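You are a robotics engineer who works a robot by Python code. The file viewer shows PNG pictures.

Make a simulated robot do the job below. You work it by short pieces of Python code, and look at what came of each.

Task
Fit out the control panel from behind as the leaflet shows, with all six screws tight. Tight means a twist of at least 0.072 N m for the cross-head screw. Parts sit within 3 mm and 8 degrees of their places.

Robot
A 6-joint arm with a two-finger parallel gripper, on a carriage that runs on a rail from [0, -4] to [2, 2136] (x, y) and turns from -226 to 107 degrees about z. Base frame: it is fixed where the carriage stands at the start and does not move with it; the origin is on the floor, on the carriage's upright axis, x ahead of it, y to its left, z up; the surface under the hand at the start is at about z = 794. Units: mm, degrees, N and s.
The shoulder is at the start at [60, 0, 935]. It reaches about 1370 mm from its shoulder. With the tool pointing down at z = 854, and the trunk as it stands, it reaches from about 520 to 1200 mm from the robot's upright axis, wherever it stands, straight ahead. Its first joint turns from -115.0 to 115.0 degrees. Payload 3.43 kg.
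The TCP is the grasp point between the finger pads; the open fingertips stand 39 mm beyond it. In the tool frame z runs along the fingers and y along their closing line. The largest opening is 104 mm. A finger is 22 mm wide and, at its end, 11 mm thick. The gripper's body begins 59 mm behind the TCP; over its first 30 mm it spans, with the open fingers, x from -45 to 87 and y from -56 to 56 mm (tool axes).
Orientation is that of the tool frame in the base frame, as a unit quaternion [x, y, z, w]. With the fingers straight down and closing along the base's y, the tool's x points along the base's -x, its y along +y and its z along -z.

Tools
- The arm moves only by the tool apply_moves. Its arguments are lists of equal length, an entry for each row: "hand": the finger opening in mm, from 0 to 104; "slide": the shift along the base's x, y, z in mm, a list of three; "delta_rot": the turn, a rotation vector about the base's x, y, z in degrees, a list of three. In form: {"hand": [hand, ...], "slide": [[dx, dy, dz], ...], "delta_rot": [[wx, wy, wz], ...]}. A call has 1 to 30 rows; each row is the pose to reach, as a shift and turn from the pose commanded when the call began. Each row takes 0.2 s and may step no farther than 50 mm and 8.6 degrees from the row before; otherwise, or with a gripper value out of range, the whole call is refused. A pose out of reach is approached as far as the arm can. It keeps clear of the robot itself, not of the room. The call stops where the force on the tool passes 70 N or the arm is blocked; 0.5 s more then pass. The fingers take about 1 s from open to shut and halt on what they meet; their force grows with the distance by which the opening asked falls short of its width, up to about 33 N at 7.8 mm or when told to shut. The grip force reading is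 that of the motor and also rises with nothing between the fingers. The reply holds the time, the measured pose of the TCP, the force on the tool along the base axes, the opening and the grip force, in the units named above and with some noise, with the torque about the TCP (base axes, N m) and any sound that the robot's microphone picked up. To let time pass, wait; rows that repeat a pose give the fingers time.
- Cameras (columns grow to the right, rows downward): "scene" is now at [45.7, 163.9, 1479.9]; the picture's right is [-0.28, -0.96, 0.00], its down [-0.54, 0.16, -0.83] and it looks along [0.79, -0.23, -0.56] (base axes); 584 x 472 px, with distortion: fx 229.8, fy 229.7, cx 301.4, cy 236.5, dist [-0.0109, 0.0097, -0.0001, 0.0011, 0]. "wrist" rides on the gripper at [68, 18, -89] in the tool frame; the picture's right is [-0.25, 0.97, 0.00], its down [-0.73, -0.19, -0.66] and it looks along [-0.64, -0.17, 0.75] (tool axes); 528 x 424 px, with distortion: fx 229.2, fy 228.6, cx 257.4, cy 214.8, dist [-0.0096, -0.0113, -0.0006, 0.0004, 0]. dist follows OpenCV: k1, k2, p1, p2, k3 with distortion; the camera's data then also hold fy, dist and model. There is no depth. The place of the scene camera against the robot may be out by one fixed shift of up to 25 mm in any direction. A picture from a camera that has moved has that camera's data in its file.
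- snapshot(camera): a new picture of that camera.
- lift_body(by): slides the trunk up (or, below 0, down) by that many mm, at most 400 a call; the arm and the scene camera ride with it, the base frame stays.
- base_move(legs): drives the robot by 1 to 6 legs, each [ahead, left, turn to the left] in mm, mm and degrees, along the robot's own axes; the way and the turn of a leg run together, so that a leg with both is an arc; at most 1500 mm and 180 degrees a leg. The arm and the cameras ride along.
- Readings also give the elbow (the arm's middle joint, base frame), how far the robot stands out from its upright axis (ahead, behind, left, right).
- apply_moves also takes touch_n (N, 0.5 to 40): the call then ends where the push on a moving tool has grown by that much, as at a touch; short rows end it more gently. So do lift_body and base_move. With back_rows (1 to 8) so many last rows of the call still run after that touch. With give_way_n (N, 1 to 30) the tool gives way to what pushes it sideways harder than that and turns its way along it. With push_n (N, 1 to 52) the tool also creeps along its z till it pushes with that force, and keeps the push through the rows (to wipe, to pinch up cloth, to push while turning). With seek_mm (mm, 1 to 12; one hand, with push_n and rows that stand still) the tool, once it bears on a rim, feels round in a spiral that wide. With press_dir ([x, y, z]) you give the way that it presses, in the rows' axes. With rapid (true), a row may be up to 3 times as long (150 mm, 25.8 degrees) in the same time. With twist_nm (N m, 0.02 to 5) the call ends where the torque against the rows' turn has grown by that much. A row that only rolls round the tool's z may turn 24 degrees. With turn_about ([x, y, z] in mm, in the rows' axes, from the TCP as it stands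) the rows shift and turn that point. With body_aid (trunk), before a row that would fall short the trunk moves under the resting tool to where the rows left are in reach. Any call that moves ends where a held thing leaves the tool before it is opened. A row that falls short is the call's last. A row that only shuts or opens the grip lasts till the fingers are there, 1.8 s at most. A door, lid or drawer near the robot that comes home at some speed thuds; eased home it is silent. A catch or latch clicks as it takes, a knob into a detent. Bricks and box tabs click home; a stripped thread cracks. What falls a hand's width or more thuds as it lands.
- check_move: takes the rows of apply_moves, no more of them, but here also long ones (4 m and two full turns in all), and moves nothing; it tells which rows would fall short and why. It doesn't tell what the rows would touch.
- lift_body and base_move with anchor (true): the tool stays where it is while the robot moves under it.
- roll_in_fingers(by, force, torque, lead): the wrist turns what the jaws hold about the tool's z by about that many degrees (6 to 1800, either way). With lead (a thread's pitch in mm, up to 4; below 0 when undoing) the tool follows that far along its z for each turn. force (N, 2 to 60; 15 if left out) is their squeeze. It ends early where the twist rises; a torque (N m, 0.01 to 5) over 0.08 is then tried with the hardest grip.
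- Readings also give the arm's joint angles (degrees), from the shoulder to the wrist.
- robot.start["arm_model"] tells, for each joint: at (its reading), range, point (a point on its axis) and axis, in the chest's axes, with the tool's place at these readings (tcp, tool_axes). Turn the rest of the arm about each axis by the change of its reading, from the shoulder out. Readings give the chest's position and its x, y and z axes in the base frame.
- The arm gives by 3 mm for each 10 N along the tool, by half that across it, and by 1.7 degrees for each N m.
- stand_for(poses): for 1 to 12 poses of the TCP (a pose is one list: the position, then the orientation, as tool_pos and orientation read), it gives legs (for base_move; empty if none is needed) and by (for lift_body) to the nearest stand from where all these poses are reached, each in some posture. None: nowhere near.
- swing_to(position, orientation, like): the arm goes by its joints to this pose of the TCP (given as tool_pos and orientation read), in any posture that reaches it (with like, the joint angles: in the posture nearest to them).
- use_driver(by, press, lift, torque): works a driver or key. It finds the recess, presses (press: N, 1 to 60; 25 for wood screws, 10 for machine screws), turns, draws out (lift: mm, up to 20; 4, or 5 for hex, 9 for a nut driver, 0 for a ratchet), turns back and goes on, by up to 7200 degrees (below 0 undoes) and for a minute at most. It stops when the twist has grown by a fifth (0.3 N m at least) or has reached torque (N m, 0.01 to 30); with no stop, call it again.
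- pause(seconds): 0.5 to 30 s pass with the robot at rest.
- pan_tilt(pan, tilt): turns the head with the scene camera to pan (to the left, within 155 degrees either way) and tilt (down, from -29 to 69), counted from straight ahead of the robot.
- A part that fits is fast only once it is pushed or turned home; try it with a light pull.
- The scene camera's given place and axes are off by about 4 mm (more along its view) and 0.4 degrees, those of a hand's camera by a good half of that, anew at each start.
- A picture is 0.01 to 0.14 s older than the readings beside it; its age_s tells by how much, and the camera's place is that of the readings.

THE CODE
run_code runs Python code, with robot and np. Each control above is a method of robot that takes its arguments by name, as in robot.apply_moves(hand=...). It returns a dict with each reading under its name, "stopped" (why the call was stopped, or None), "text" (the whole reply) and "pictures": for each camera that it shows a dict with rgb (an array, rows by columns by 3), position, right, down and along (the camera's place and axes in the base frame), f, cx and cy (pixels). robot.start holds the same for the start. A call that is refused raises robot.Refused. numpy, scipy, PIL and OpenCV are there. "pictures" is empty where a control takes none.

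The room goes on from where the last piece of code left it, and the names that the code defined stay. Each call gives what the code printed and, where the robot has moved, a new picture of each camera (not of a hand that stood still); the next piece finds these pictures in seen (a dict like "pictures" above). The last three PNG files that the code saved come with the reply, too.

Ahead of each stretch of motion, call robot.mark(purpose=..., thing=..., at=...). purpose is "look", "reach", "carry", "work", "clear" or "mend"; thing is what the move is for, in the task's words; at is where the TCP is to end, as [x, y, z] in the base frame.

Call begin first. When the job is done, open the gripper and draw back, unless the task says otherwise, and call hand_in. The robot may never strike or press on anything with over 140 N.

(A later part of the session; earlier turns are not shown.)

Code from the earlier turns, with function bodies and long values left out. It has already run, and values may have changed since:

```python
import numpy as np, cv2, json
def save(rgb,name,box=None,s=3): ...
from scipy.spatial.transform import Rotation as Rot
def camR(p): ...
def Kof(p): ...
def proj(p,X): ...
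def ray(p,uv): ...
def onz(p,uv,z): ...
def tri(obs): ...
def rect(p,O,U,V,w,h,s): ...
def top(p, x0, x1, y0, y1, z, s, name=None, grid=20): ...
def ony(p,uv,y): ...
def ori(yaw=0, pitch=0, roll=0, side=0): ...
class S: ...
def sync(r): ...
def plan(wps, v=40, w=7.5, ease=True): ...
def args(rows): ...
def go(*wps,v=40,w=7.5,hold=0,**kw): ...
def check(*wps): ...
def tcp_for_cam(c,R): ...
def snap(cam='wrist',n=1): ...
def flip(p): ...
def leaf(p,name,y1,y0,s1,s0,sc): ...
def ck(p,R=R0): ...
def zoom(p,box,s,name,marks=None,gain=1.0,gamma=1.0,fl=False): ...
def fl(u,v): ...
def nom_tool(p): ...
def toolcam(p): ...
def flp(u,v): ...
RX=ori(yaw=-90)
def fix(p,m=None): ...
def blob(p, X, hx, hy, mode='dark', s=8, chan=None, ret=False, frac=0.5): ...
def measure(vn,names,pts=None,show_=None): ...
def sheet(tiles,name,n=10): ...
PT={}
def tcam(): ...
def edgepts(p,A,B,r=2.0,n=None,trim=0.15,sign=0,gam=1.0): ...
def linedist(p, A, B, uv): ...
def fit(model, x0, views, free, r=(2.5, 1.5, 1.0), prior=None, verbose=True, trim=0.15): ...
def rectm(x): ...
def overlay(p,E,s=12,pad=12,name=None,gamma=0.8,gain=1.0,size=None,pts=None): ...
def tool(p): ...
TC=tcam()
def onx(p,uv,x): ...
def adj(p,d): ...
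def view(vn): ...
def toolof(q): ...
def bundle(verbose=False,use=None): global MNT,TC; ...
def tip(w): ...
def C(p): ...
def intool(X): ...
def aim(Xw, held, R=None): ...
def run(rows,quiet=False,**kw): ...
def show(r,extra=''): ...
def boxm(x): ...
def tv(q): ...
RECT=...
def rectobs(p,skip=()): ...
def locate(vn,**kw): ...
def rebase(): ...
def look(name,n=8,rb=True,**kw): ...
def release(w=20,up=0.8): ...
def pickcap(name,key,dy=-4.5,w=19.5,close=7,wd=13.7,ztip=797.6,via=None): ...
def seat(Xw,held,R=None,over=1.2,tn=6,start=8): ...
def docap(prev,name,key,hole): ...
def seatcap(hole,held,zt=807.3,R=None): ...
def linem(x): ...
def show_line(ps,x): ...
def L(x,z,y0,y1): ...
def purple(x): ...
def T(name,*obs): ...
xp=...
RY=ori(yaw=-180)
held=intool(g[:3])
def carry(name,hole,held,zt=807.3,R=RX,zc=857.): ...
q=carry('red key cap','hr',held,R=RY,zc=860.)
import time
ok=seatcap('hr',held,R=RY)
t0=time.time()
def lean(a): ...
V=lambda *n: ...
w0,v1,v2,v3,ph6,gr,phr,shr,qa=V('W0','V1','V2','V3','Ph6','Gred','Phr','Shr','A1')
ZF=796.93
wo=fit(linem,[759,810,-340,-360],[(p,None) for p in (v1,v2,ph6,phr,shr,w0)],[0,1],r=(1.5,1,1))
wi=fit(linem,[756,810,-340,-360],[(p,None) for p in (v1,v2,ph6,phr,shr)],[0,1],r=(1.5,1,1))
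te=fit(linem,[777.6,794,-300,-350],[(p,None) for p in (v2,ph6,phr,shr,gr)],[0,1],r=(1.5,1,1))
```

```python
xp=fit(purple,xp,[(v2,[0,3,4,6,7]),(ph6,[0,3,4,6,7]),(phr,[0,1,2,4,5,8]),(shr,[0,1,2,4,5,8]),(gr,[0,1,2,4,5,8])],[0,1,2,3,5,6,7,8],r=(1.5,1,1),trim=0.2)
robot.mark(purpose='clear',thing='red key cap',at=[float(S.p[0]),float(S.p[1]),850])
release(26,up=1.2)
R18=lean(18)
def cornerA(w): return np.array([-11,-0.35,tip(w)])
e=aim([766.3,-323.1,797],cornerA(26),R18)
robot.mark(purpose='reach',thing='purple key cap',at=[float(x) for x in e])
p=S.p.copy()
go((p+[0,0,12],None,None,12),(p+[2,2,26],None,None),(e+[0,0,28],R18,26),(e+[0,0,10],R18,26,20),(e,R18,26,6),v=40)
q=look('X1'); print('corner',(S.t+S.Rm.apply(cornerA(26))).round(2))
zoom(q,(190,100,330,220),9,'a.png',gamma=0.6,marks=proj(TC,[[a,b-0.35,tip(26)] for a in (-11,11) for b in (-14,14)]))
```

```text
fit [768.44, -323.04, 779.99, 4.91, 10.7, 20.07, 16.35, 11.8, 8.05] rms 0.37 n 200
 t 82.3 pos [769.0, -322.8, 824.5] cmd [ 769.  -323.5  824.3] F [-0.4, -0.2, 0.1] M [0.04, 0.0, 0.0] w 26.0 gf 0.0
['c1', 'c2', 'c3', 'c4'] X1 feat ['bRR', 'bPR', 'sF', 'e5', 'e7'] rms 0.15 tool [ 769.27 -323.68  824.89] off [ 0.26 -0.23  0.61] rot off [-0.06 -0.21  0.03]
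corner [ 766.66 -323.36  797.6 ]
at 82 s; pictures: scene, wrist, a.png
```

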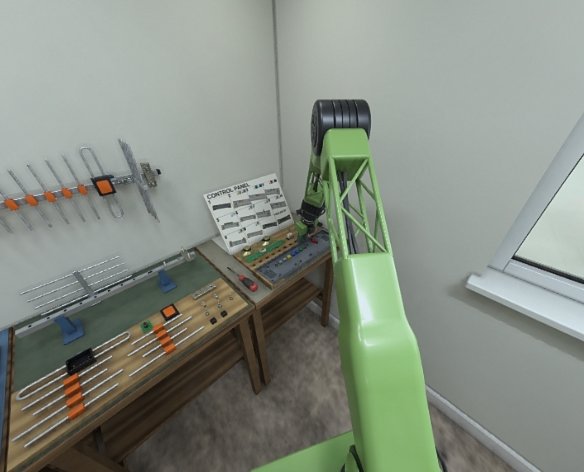

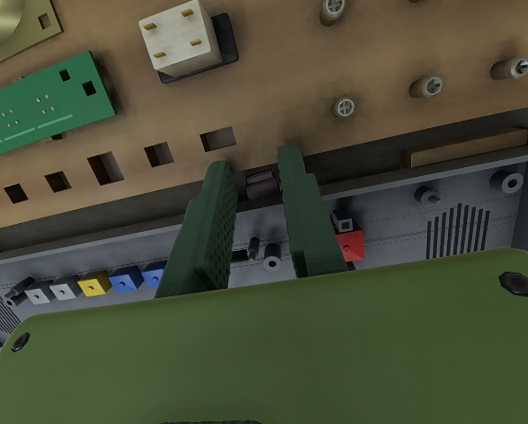

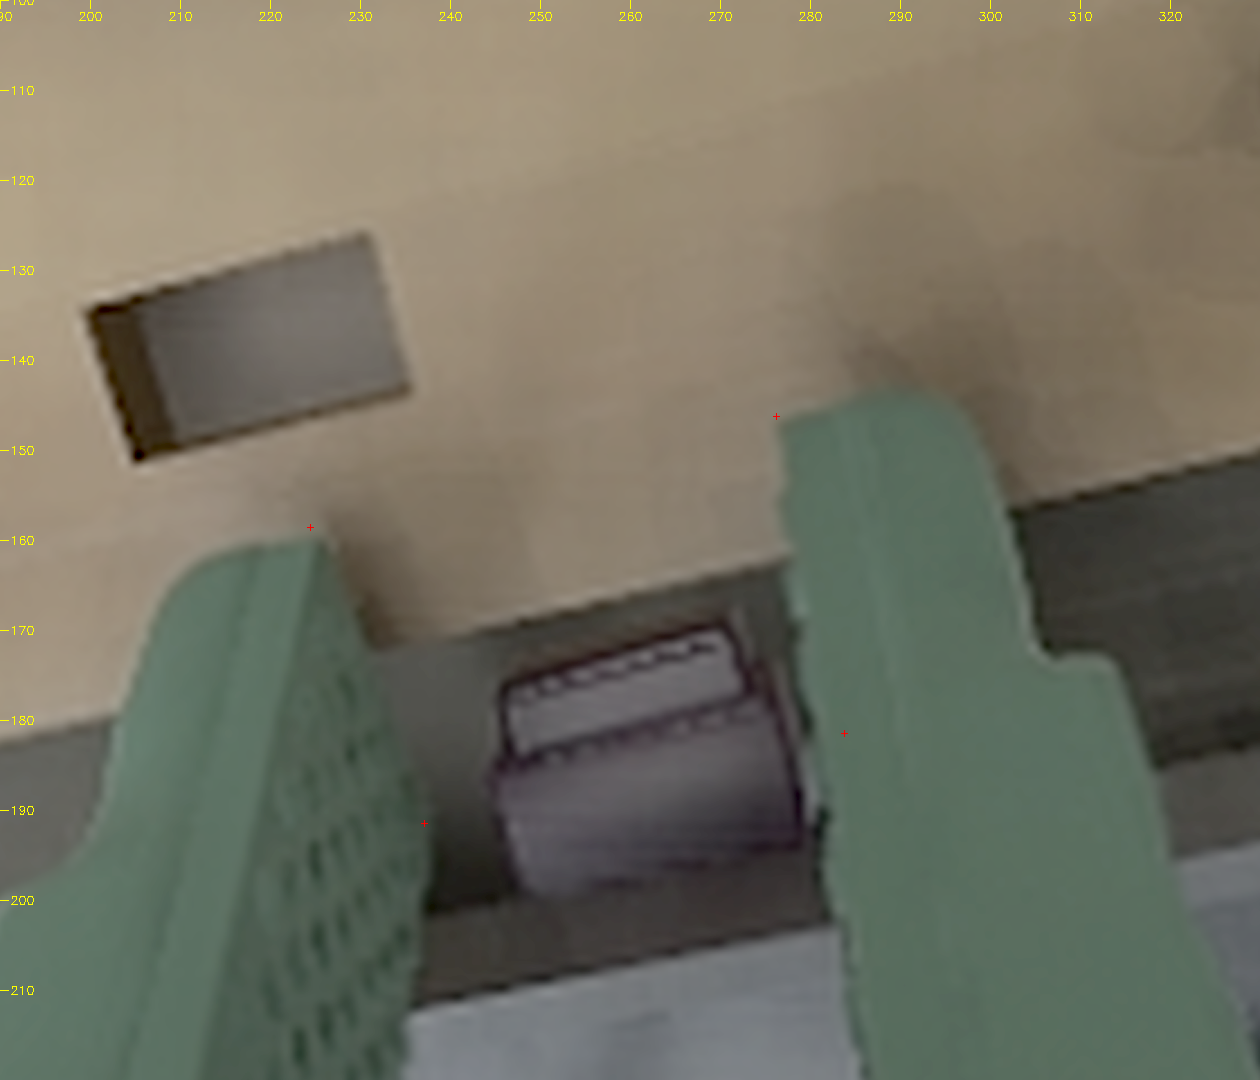

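```python
e=aim([765.9,-323.05,789.0],cornerA(26),R18)
r=go((e+[0,0,4.5],R18,None,3),(e,R18,None,1.2),touch_n=4)
pc=S.p.copy()
q=look('X2'); print('corner',(S.t+S.Rm.apply(cornerA(26))).round(2))
fit(linem,[758.9,811.5,-345,-360],[(q,None)],[0]);
zoom(q,(190,120,330,230),9,'a.png',gamma=0.6)
```

```text
t 84.3 pos [769.2, -322.5, 817.4] cmd [ 768.6 -323.4  817.4] F [-0.1, 0.4, 0.6] M [0.02, 0.01, 0.02] w 26.0 gf 0.0
    stopped in row 6: the force on the tool changed by as much as was asked; the commanded pose now lies on the row's line, as far along as the tool got
['c1', 'c2', 'c3'] X2 feat ['bPR', 'sF', 'e5', 'e7'] rms 0.17 tool [ 768.59 -322.82  817.94] off [-0.02  0.58  0.54] rot off [-0.1  -0.2   0.07]
corner [ 765.98 -322.52  790.66]
fit [758.93, 811.5, -345.0, -360.0] rms 0.03 n 11
at 84 s; pictures: scene, wrist, a.png
```

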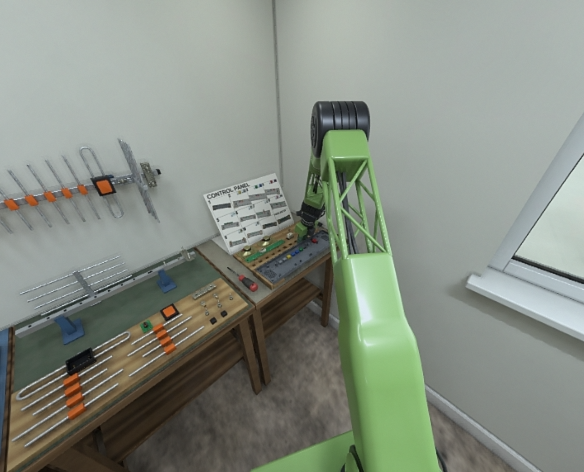

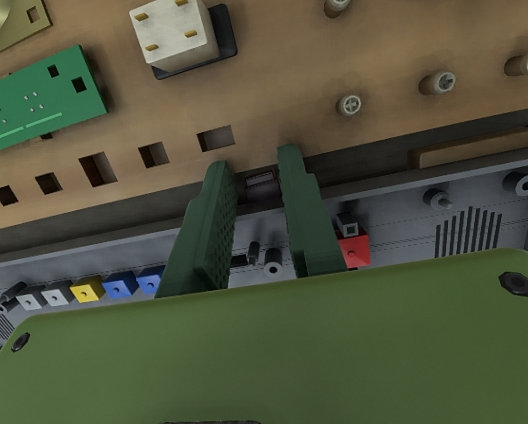

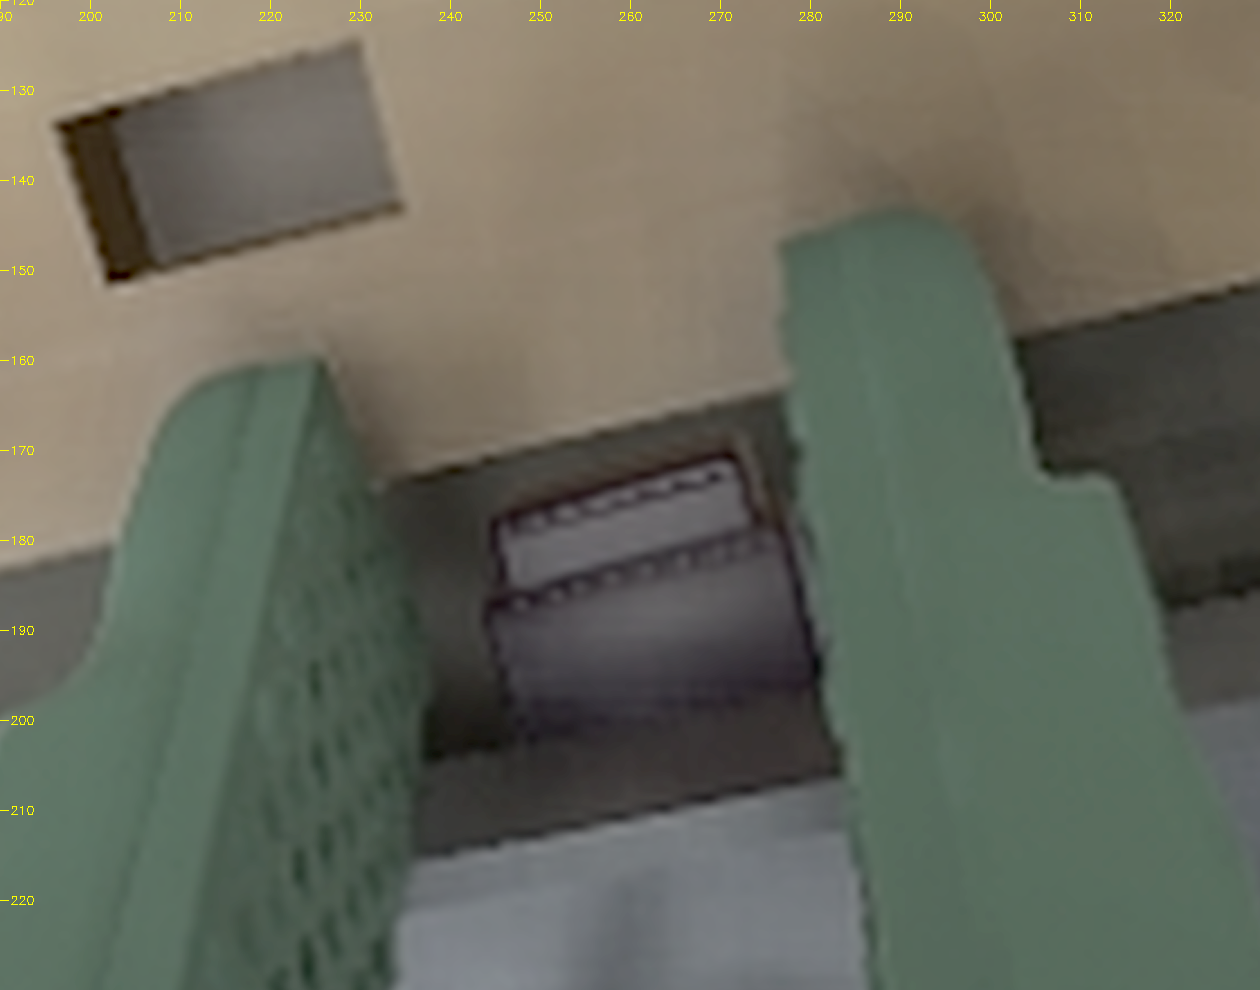

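```python
robot.mark(purpose='reach',thing='purple key cap',at=[768.5,-323.4,815.8])
p=S.p.copy()
r=go((p+[-0.4,-0.5,-1.8],None,26))
r=go((p+[-0.2,-0.5,-2.8],None,16.5),hold=1)
q=look('X3',rb=False); print('corner',(S.t+S.Rm.apply(cornerA(r['grip_width']))).round(2))
fit(linem,[758.9,811.5,-345,-360],[(q,None)],[0]);
zoom(q,(190,120,330,230),9,'a.png',gamma=0.6)
```

```text
t 84.6 pos [768.7, -322.7, 817.2] cmd [ 768.2 -323.3  816.1] F [-0.2, 0.2, 5.7] M [0.11, 0.04, -0.02] w 25.6 gf 0.0
 t 85.1 pos [768.5, -321.3, 816.9] cmd [ 768.4 -323.3  815.1] F [2.8, 2.4, 5.1] M [0.1, 0.02, -0.05] w 20.8 gf 15.3
['c1', 'c2', 'c3', 'c5'] X3 feat ['bPR', 'sF', 'e5', 'e7'] rms 0.18 tool [ 768.41 -322.47  816.76] off [0.03 0.85 1.61] rot off [ 0.22 -0.16 -0.09]
corner [ 765.58 -322.06  790.37]
fit [758.97, 811.5, -345.0, -360.0] rms 0.1 n 20
at 85 s; pictures: scene, wrist, a.png
```

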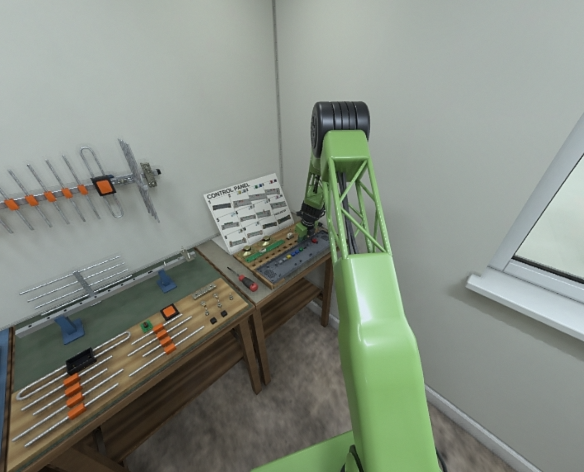

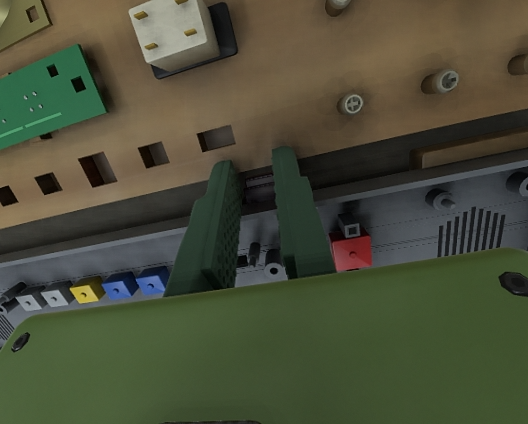

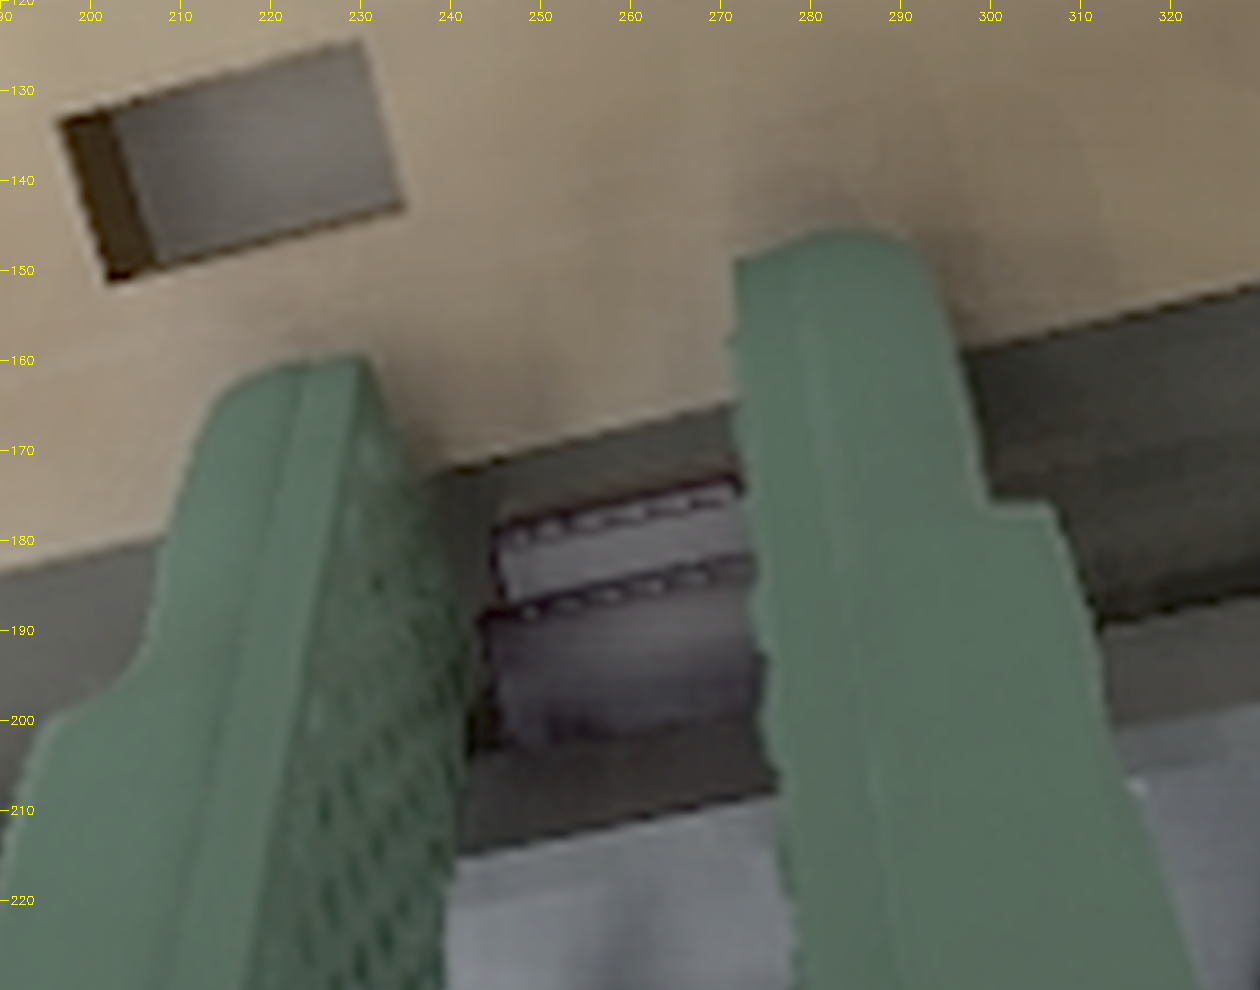

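```python
q3=q
x3=fit(purple,xp,[(q,[0,2,5,8])],[0,1,3],r=(2,1,1),trim=0.25)
print(onz(q,[(250,187.2),(265,183)],791.8).round(2),onz(q,[(250,176.8),(265,173.2)],785).round(2),onz(q,[(250,179),(265,175.5)],789.8).round(2))
# nub height from the placed caps, seen from the side
im=[zoom(p,(c[0]-16,c[1]-16,c[0]+16,c[1]+16),16,None,gamma=0.8,marks=proj(p,[[*RECT[k][:2],RECT[k][2]+d] for d in (0,1,2,3)])) for p,k in ((phr,'c6'),(phr,'c4'),(q,'c3')) for c in [np.round(proj(p,RECT[k][:3])[0])]]
sheet(im,'a.png',3)
```

```text
fit [768.15, -322.25, 779.99, 4.78, 10.7, 20.07, 16.35, 11.8, 8.05] rms 0.25 n 28
[[ 767.41 -316.62  791.8 ]
 [ 767.98 -325.59  791.8 ]] [[ 771.86 -316.99  785.  ]
 [ 772.02 -326.17  785.  ]] [[ 771.63 -317.48  789.8 ]
 [ 771.74 -326.36  789.8 ]]
at 85 s; pictures: a.png
```

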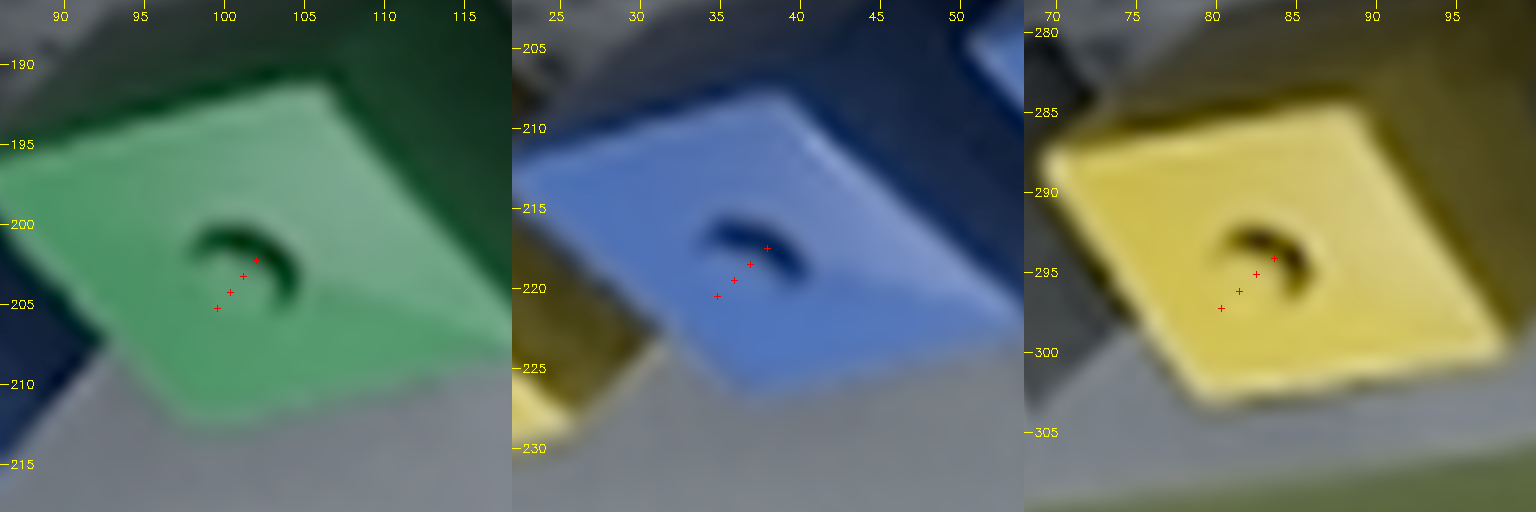

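```python
robot.mark(purpose='carry',thing='purple key cap',at=[690,-130,836])
p=S.p.copy()
r=go((p+[0.9,0.6,2.4],None,None),(p+[2.6,0.6,3.1],None,None),(p+[4.1,0.6,3.7],None,None),(p+[4.3,0.6,6.5],None,None,1.5))
q=look('X4'); print('corner',(S.t+S.Rm.apply(cornerA(r['grip_width']))).round(2))
zoom(q,(190,120,330,230),9,'a.png',gamma=0.6)
```

```text
t 86.3 pos [772.8, -323.3, 819.8] cmd [ 772.7 -322.7  821.6] F [-0.2, 0.3, 0.6] M [-0.02, -0.04, -0.02] w 20.8 gf 14.3
['c1', 'c2', 'c3', 'c4', 'c5'] X4 feat ['bPR', 'sF', 'e5', 'e7'] rms 0.18 tool [ 772.49 -323.42  820.44] off [-0.2  -0.69 -1.2 ] rot off [ 0.11 -0.08 -0.06]
corner [ 769.62 -323.06  794.06]
at 86 s; pictures: scene, wrist, a.png
```

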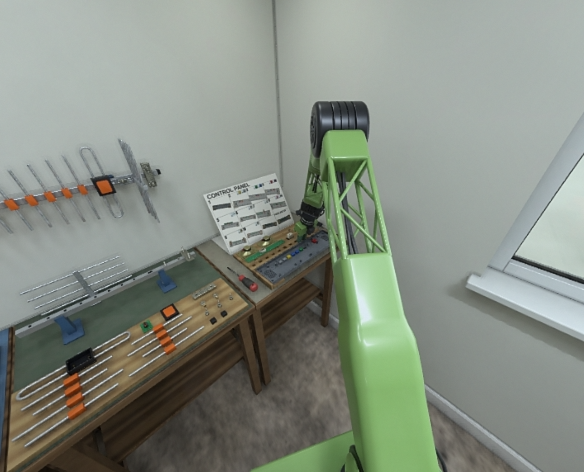

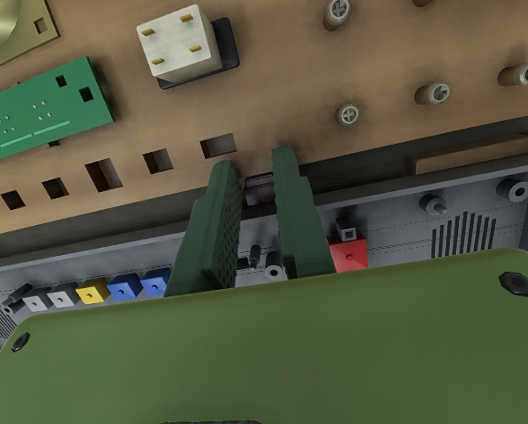

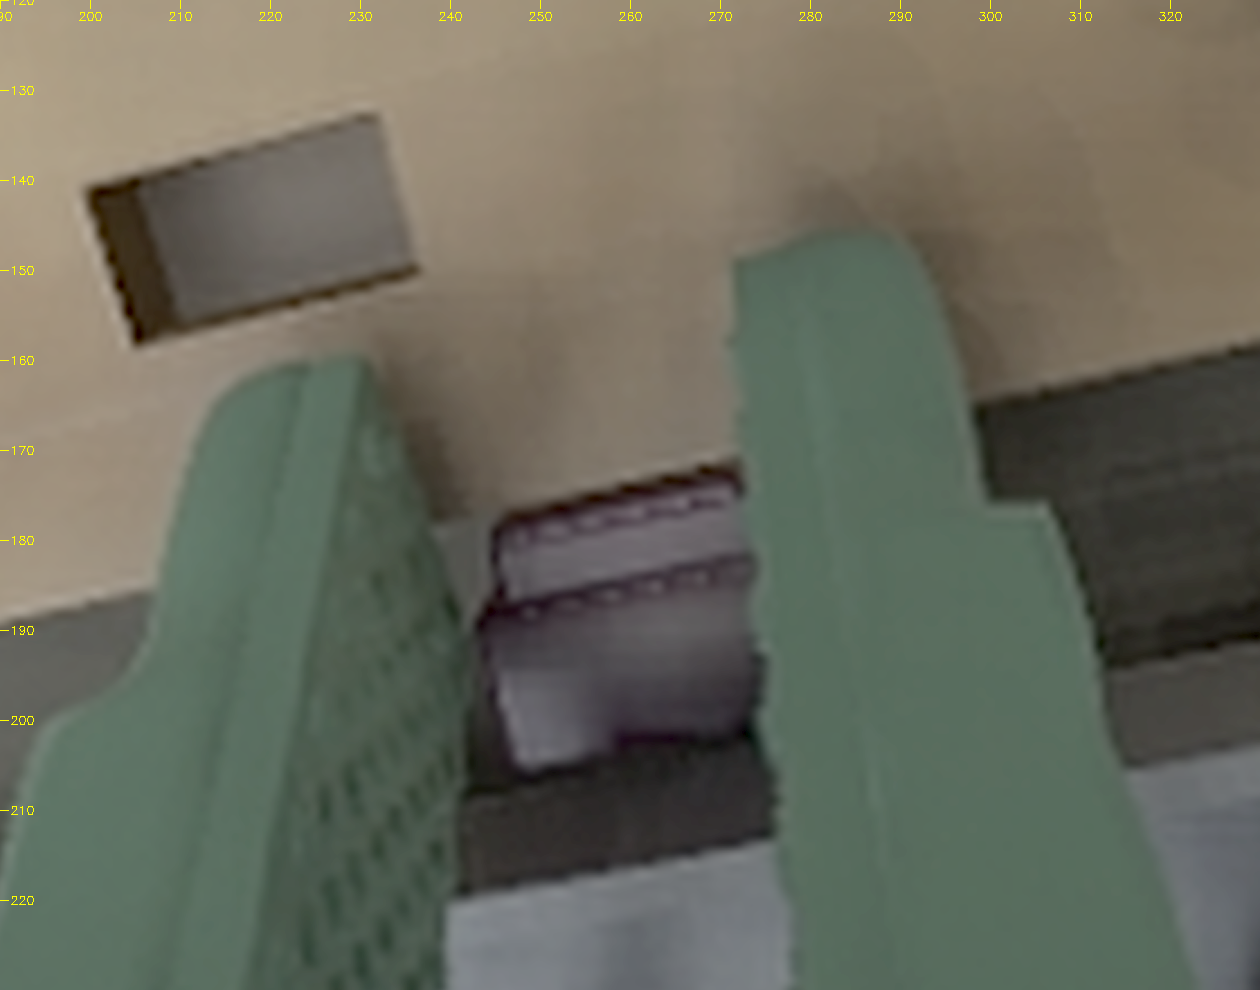

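```python
p=S.p.copy()
r=go((p+[0.1,0,9],None,None,3),(p+[1,0,14],None,None,5),(p+[2,3,44],None,None,15))
q=look('X5')
a_=zoom(q,(200,130,320,230),7,None,gamma=0.6)
if r['grip_width']>19.5:
    e=aim([691.6,-135,807.3],cornerA(20.8),R18)
    r=go(([745,-290,866],R18,None,25),(e+[4,-15,32],R18,None,35),(e+[0,0,8],R18,None,14))
    q=look('X6'); print('corner',(S.t+S.Rm.apply(cornerA(20.8))).round(2))
sheet([a_,zoom(q,(200,130,320,230),7,None,gamma=0.6)],'a.png',2)
```

```text
t 88.6 pos [774.4, -319.8, 864.6] cmd [ 774.5 -320.4  864.4] F [0.4, 0.5, 0.1] M [-0.01, 0.01, -0.02] w 20.8 gf 14.5
['c1', 'c2', 'c3', 'c4'] X5 feat ['bRR', 'bLF', 'bPL', 'sF', 'sN', 'e5', 'e7'] rms 0.14 tool [ 774.06 -320.93  865.06] off [-0.43 -0.51  0.61] rot off [ 0.07  0.02 -0.01]
 t 90.9 pos [696.6, -133.4, 841.3] cmd [ 694.6 -135.4  841.7] F [0.2, 0.5, 0.4] M [0.02, 0.01, -0.02] w 20.8 gf 14.7
['c1', 'c2', 'c3', 'c4', 'c5'] X6 feat ['bLF', 'bLN', 'bPL'] rms 0.18 tool [ 694.81 -134.66  841.15] off [ 0.22  0.69 -0.52] rot off [ 0.13  0.53 -0.01]
corner [ 691.57 -134.25  814.81]
at 91 s; pictures: scene, wrist, a.png
```

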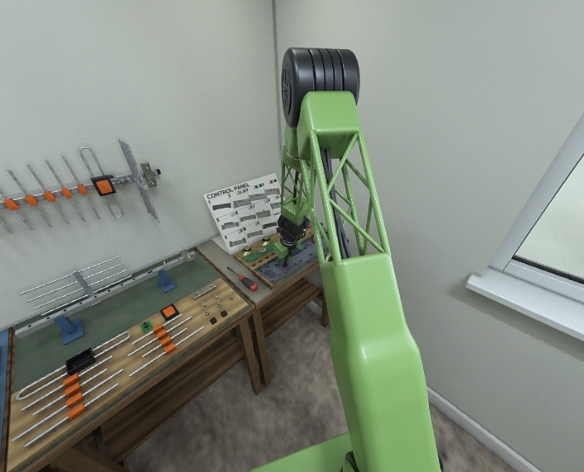

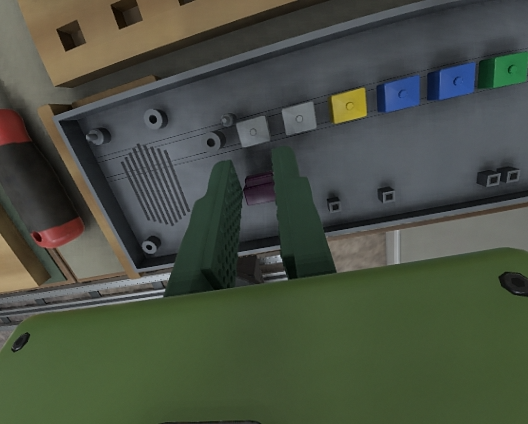

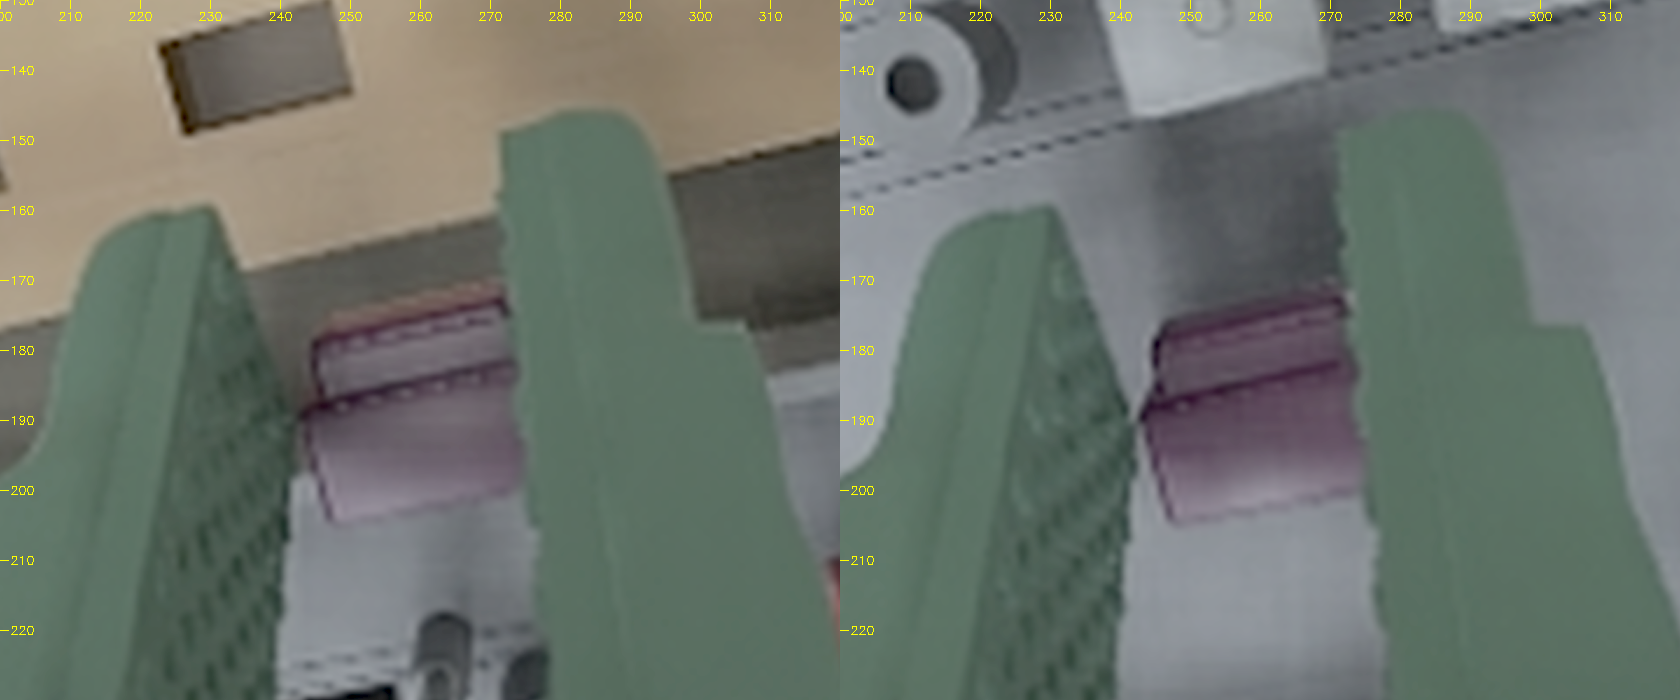

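```python
e=aim([691.6,-134.3,807.5],cornerA(20.8),R18)
r=go((e,R18,None,3.5))
r=go((None,None,28))
R60=lean(60)
robot.mark(purpose='reach',thing='purple key cap',at=[669,-134.6,820])
wps=[]
for s in np.linspace(0,1,7)[1:]:
    R=lean(18+42*s); wps.append((aim(np.array([691.8,-134.3,806.3])*(1-s)+np.array([684,-134.3,801])*s,cornerA(28),R),R,28))
r=go(*wps)
q=look('X7'); print('corner',(S.t+S.Rm.apply(cornerA(28))).round(2))
x7=[693.7,-134.3,ZF,4.6,10.7,20.4,16.4,11.7,7.8]
overlay(q,purple(x7),size=800,pad=25,gamma=0.7,name='a.png')
```

```text
t 91.8 pos [694.3, -134.7, 834.9] cmd [ 694.6 -134.6  833.9] F [-1.0, -0.2, -0.2] M [-0.06, 0.02, 0.02] w 20.8 gf 14.2
 t 92.3 pos [694.4, -134.6, 834.9] cmd [ 694.6 -134.6  833.9] F [-0.5, 0.4, -0.6] M [0.03, 0.01, -0.01] w 28.2 gf 0.0
    mean force: [-0.12, -0.12, -0.37]
 t 94.6 pos [667.3, -134.0, 824.2] cmd [ 667.4 -134.6  823.3] F [0.6, 0.1, 0.5] M [-0.04, 0.0, -0.02] w 28.2 gf 0.0
['c1', 'c2', 'c3'] X7 feat ['bLF', 'bLN', 'bPL', 'e5', 'e2', 'e7'] rms 0.16 tool [ 666.34 -134.89  824.65] off [-1.1  -0.24  1.39] rot off [-0.12 -0.04 -0.32]
corner [ 682.92 -134.68  802.4 ]
at 95 s; pictures: scene, wrist, a.png
```

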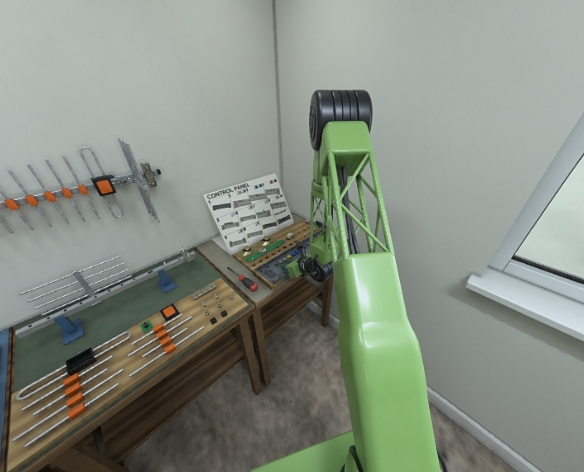

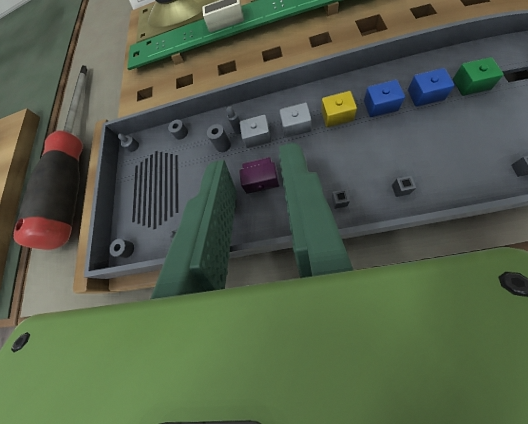

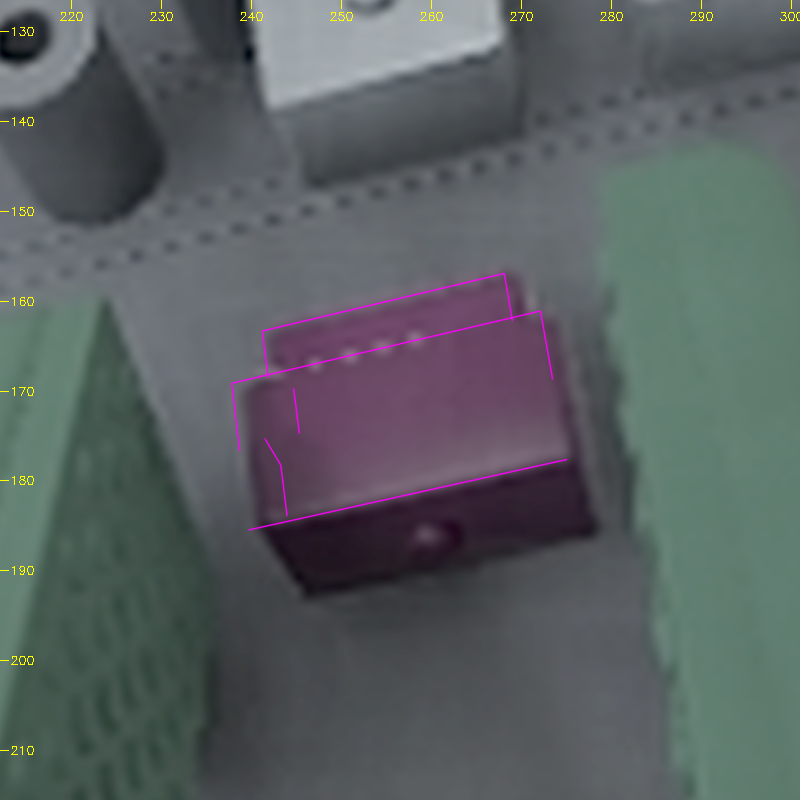

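```python
e=aim([684.3,-135.0,799.0],cornerA(20.7),R60)
r=go((e,R60,None,3))
r=go((None,None,13.5))
q=look('X8'); print('corner',(S.t+S.Rm.apply(cornerA(20.7))).round(2))
x8=fit(purple,[693.7,-135,ZF,4.6,10.7,20.4,16.4,11.7,7.8],[(q,[0,9])],[0,3],r=(2,1),trim=0.3)
overlay(q,purple(x8),size=600,pad=20,gamma=0.7,name='a.png')
cen=intool([x8[0]-5.35,-135,ZF+5.85]); cen[1]=-0.35
RC=S.Rm.inv()            # cap axes (stem along +x) in the tool frame
Rend=Rot.from_euler('y',90,degrees=True)*RC.inv()
print(cen,Rend.apply([0,0,1]))
robot.mark(purpose='carry',thing='purple key cap',at=[695,-135,822])
R_s=S.R; wps=[(aim([688,-135,812],cen,R_s),R_s,None,10)]
for s in np.linspace(0,1,13)[1:]:
    R=Rot.from_euler('y',90*s,degrees=True)*R_s
    wps.append((aim([688-6*s,-135,812+6*np.sin(np.pi*s)],cen,R),R,None))
r=go(*wps,w=8.4)
q=look('X9'); print('centre',(S.t+S.Rm.apply(cen)).round(2),'stem dir',(S.Rm*RC).apply([1,0,0]).round(3),'B',(S.t+S.Rm.apply([11,0,tip(20.7)])).round(2))
```

```text
t 95.3 pos [670.7, -135.9, 820.2] cmd [ 668.9 -135.4  820.6] F [-0.2, -0.1, -0.5] M [0.01, 0.03, 0.02] w 28.2 gf 0.0
 t 96.2 pos [670.5, -136.0, 820.2] cmd [ 668.9 -135.4  820.6] F [0.5, -0.4, 0.3] M [0.02, 0.02, 0.02] w 21.3 gf 26.1
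    mean force: [-0.28, 0.1, 0.2]
['c1', 'c2', 'c3', 'c5'] X8 feat ['bLF', 'bLN', 'bPL', 'e5', 'e2'] rms 0.12 tool [ 669.13 -135.63  819.99] off [ 0.23 -0.28 -0.6 ] rot off [0.3  0.05 0.43]
corner [ 684.51 -135.05  798.38]
fit [694.04, -135.0, 796.93, 4.28, 10.7, 20.4, 16.4, 11.7, 7.8] rms 0.08 n 26
[-5.10188031 -0.35       25.55633067] [-0.50077132  0.00908931 -0.8655319 ]
 t 100.3 pos [700.7, -134.8, 830.7] cmd [ 699.2 -135.6  831.6] F [-0.1, -0.5, 0.3] M [0.02, 0.01, 0.03] w 21.3 gf 25.8
['c1', 'c2', 'c3'] X9 feat ['bLF', 'bLN', 'bPL'] rms 0.21 tool [ 700.74 -135.51  831.43] off [ 1.53  0.08 -0.13] rot off [-0.11 -0.21  0.1 ]
centre [ 683.6  -134.99  811.8 ] stem dir [ 0.004 -0.002 -1.   ] B [ 698.27 -135.35  805.02]
at 100 s; pictures: scene, wrist, a.png
```

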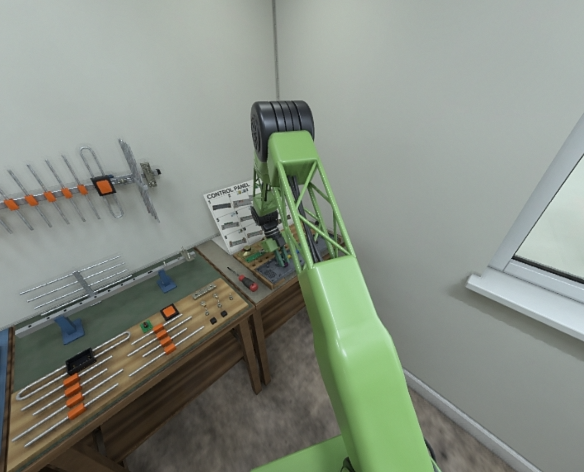

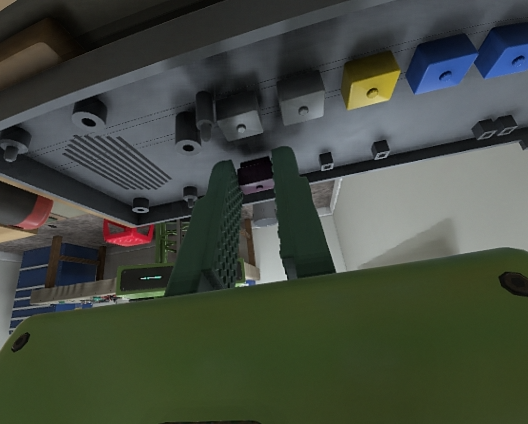

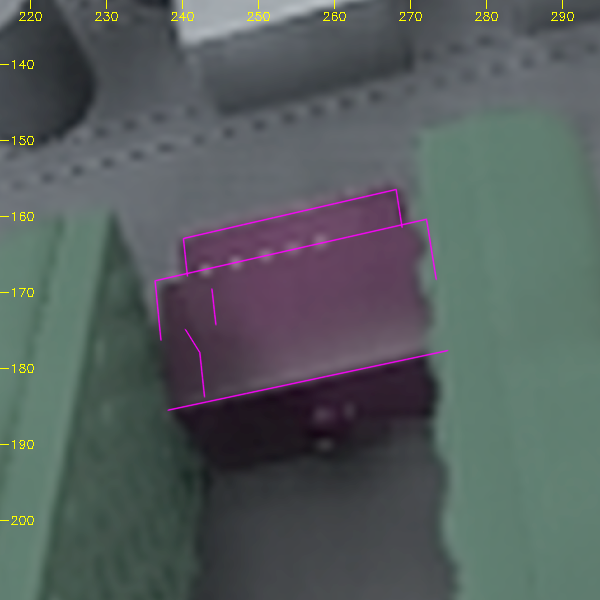

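```python
r=go((S.p+[0,0,-5.6],None,None,1.5),touch_n=2.5)
r=go((S.p+[0,0,0.2],None,28))
robot.mark(purpose='reach',thing='purple key cap',at=[684,-130,828])
p=S.p.copy(); Rs=S.R
e=np.array([683.6+0.35,-130,805.3+tip(11.7)])
r=go((p+[6,0,14],None,28,12),(p+[4,0,26],Rot.from_rotvec((RX*Rs.inv()).as_rotvec()*0.08)*Rs,28),(e+[0,0,22],RX,20),w=8.4)
q=look('X10')
c=onz(q,[(253,150)],812.1)[0]; print(c)
zoom(q,(200,110,320,210),8,'a.png',gamma=0.6,marks=proj(q,[683.6,-135,812.1]))
```

```text
t 101.9 pos [699.9, -134.5, 827.0] cmd [ 700.7 -135.5  827. ] F [1.3, 0.3, 0.7] M [-0.01, -0.02, 0.04] w 21.3 gf 26.3
    stopped in row 4: the force on the tool changed by as much as was asked; the commanded pose now lies on the row's line, as far along as the tool got
 t 102.4 pos [699.9, -134.5, 827.0] cmd [ 700.7 -135.5  827.2] F [0.5, 1.1, 0.7] M [0.05, 0.02, 0.04] w 27.8 gf 0.1
 t 105.8 pos [684.1, -129.3, 849.5] cmd [ 684.  -130.   849.8] F [0.0, -0.5, -0.2] M [0.0, 0.01, -0.01] w 19.4 gf 0.0
[] X10 feat ['bLF', 'bPL', 't1', 'e5', 'e7'] rms 0.11 tool [ 683.42 -129.63  849.16] off [-0.53  0.37 -0.63] rot off [-0.04 -0.16  0.28]
[ 683.42629059 -123.05671971  812.1       ]
at 106 s; pictures: scene, wrist, a.png
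```

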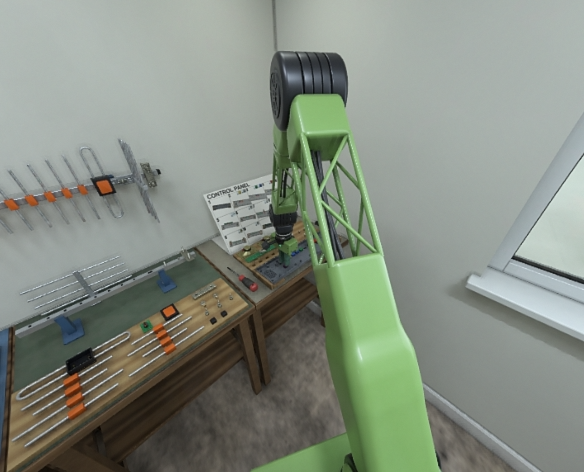

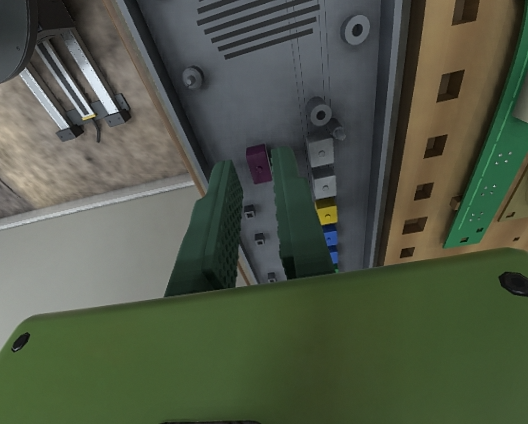

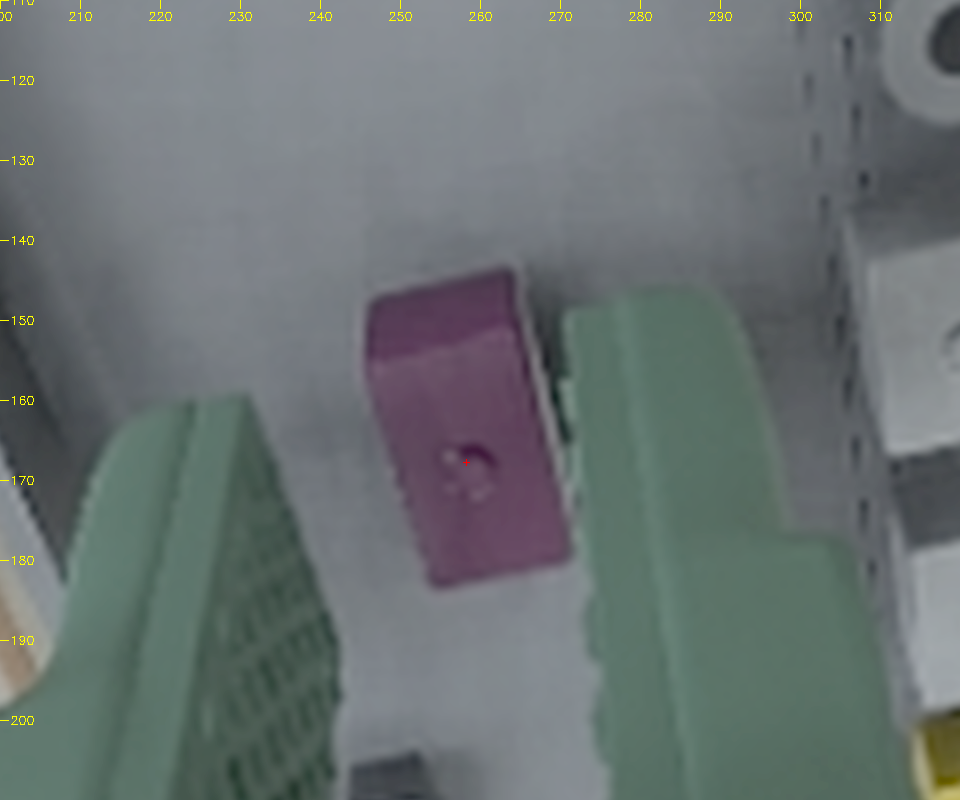

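```python
c=fit(rectm,[683.8,-135.2,812.2,0,11.7,20.5],[(q,None)],[0,1,3,4,5])
e=np.array([c[0]+0.35,c[1]+5,805.4+tip(11.7)])
r=go((e+[0,0,10],RX,None,15),(e,RX,None,5))
r=go((None,None,5))
q=look('Gpur')
g=fit(rectm,c,[(q,[1,3])],[1,5]); held=intool(g[:3]); held[1]=-0.45; print(held)
a_=overlay(q,rectm(g),size=600,pad=14)
ZT=807.6
q=carry('purple key cap','h7',held,zt=ZT,zc=852.)
BOXR=RX.inv()
sheet([a_,overlay(tv(q),boxm([*held,0,0,0,11.7,20.5,10.7]),size=600,pad=18)],'a.png',2)
```

```text
fit [684.23, -135.45, 812.2, -1.46, 12.32, 20.33] rms 0.4 n 68
 t 106.7 pos [684.9, -130.3, 827.3] cmd [ 684.6 -130.5  827.9] F [-0.1, 0.1, -0.2] M [0.02, -0.03, -0.02] w 19.4 gf 0.0
 t 107.5 pos [684.8, -130.2, 827.8] cmd [ 684.6 -130.5  827.9] F [0.0, -0.5, 0.6] M [-0.02, -0.04, -0.01] w 11.9 gf 22.4
    mean force: [0.15, 0.14, 0.16]
['c2'] Gpur feat ['bLF', 'bPL', 'e5'] rms 0.13 tool [ 683.88 -130.23  828.29] off [-0.7   0.22  0.4 ] rot off [ 0.11 -0.17 -0.26]
fit [684.23, -135.57, 812.2, -1.46, 12.32, 20.3] rms 0.23 n 26
[-5.37382249 -0.45       16.0789839 ]
 t 109.6 pos [723.8, -288.7, 835.1] cmd [ 723.2 -289.4  834.7] F [-0.1, -0.6, -0.3] M [0.0, 0.02, -0.04] w 11.9 gf 22.6
['c5', 'c6'] Ph7 feat ['sN', 'e7'] rms 0.07 tool [ 724.23 -289.34  835.28] off [1.06 0.09 0.6 ] rot off [-0.16  0.33  0.29]
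cap [ 723.71 -294.76  819.22] hole [ 722.72 -294.8   797.04]
at 110 s; pictures: scene, wrist, a.png
```

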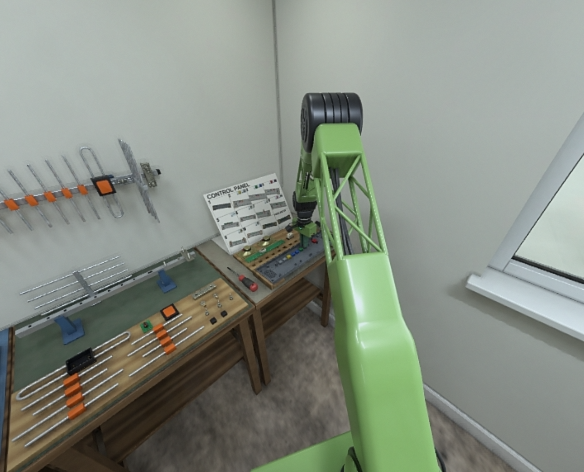

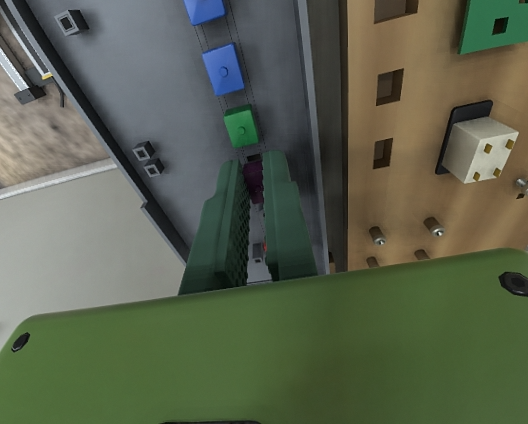

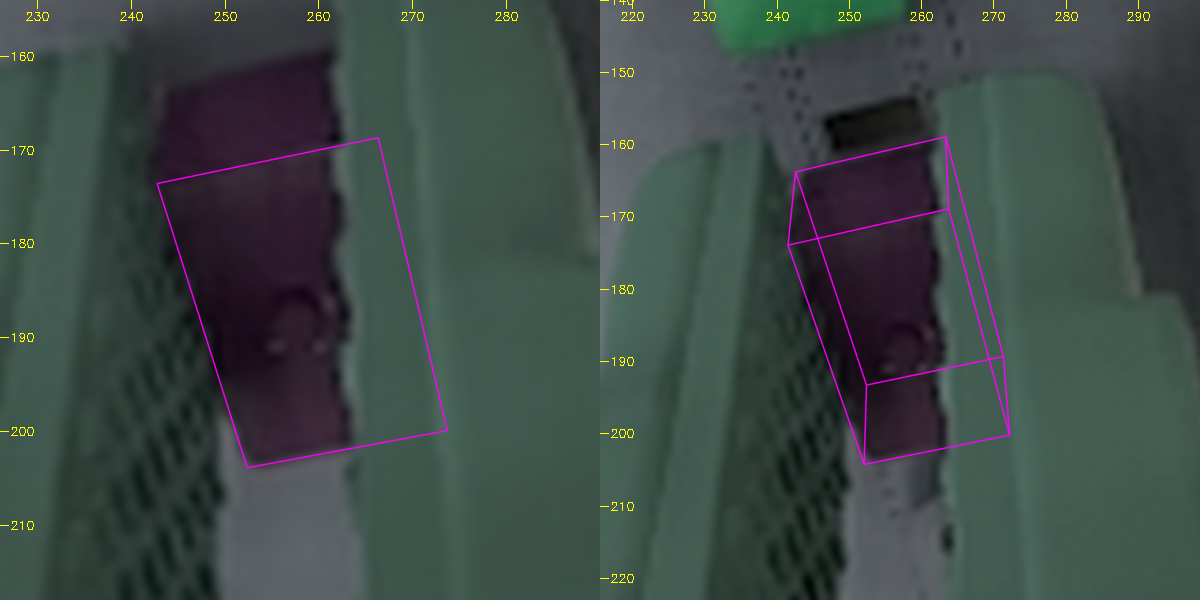

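```python
held[1]=-0.35
ok=seatcap('h7',held,zt=ZT); print(ok)
x7v=view('X7'); x6=view('X6'); x1=view('X1'); g1=view('G1')
top(v3,810,930,-270,-100,802,8,'a.png',grid=10)
top(qa,810,930,-230,-30,802,7,'b.png',grid=10)
top(gr,810,930,-340,-130,802,7,'c.png',grid=10)
```

```text
t 111.6 pos [722.7, -289.2, 823.6] cmd [ 723.1 -289.4  823.6] F [0.7, 1.3, 0.5] M [0.02, -0.02, 0.03] w 11.9 gf 22.0
    stopped in row 7: the force on the tool changed by as much as was asked; the commanded pose now lies on the row's line, as far along as the tool got
['c5', 'c6'] Sh7 feat ['sN', 'e7'] rms 0.14 tool [ 723.01 -289.85  823.32] off [-0.06 -0.42 -0.27] rot off [ 0.19  0.02 -0.23]
cap [ 722.63 -295.17  807.22]
True
at 112 s; pictures: scene, wrist, a.png, b.png, c.png
```

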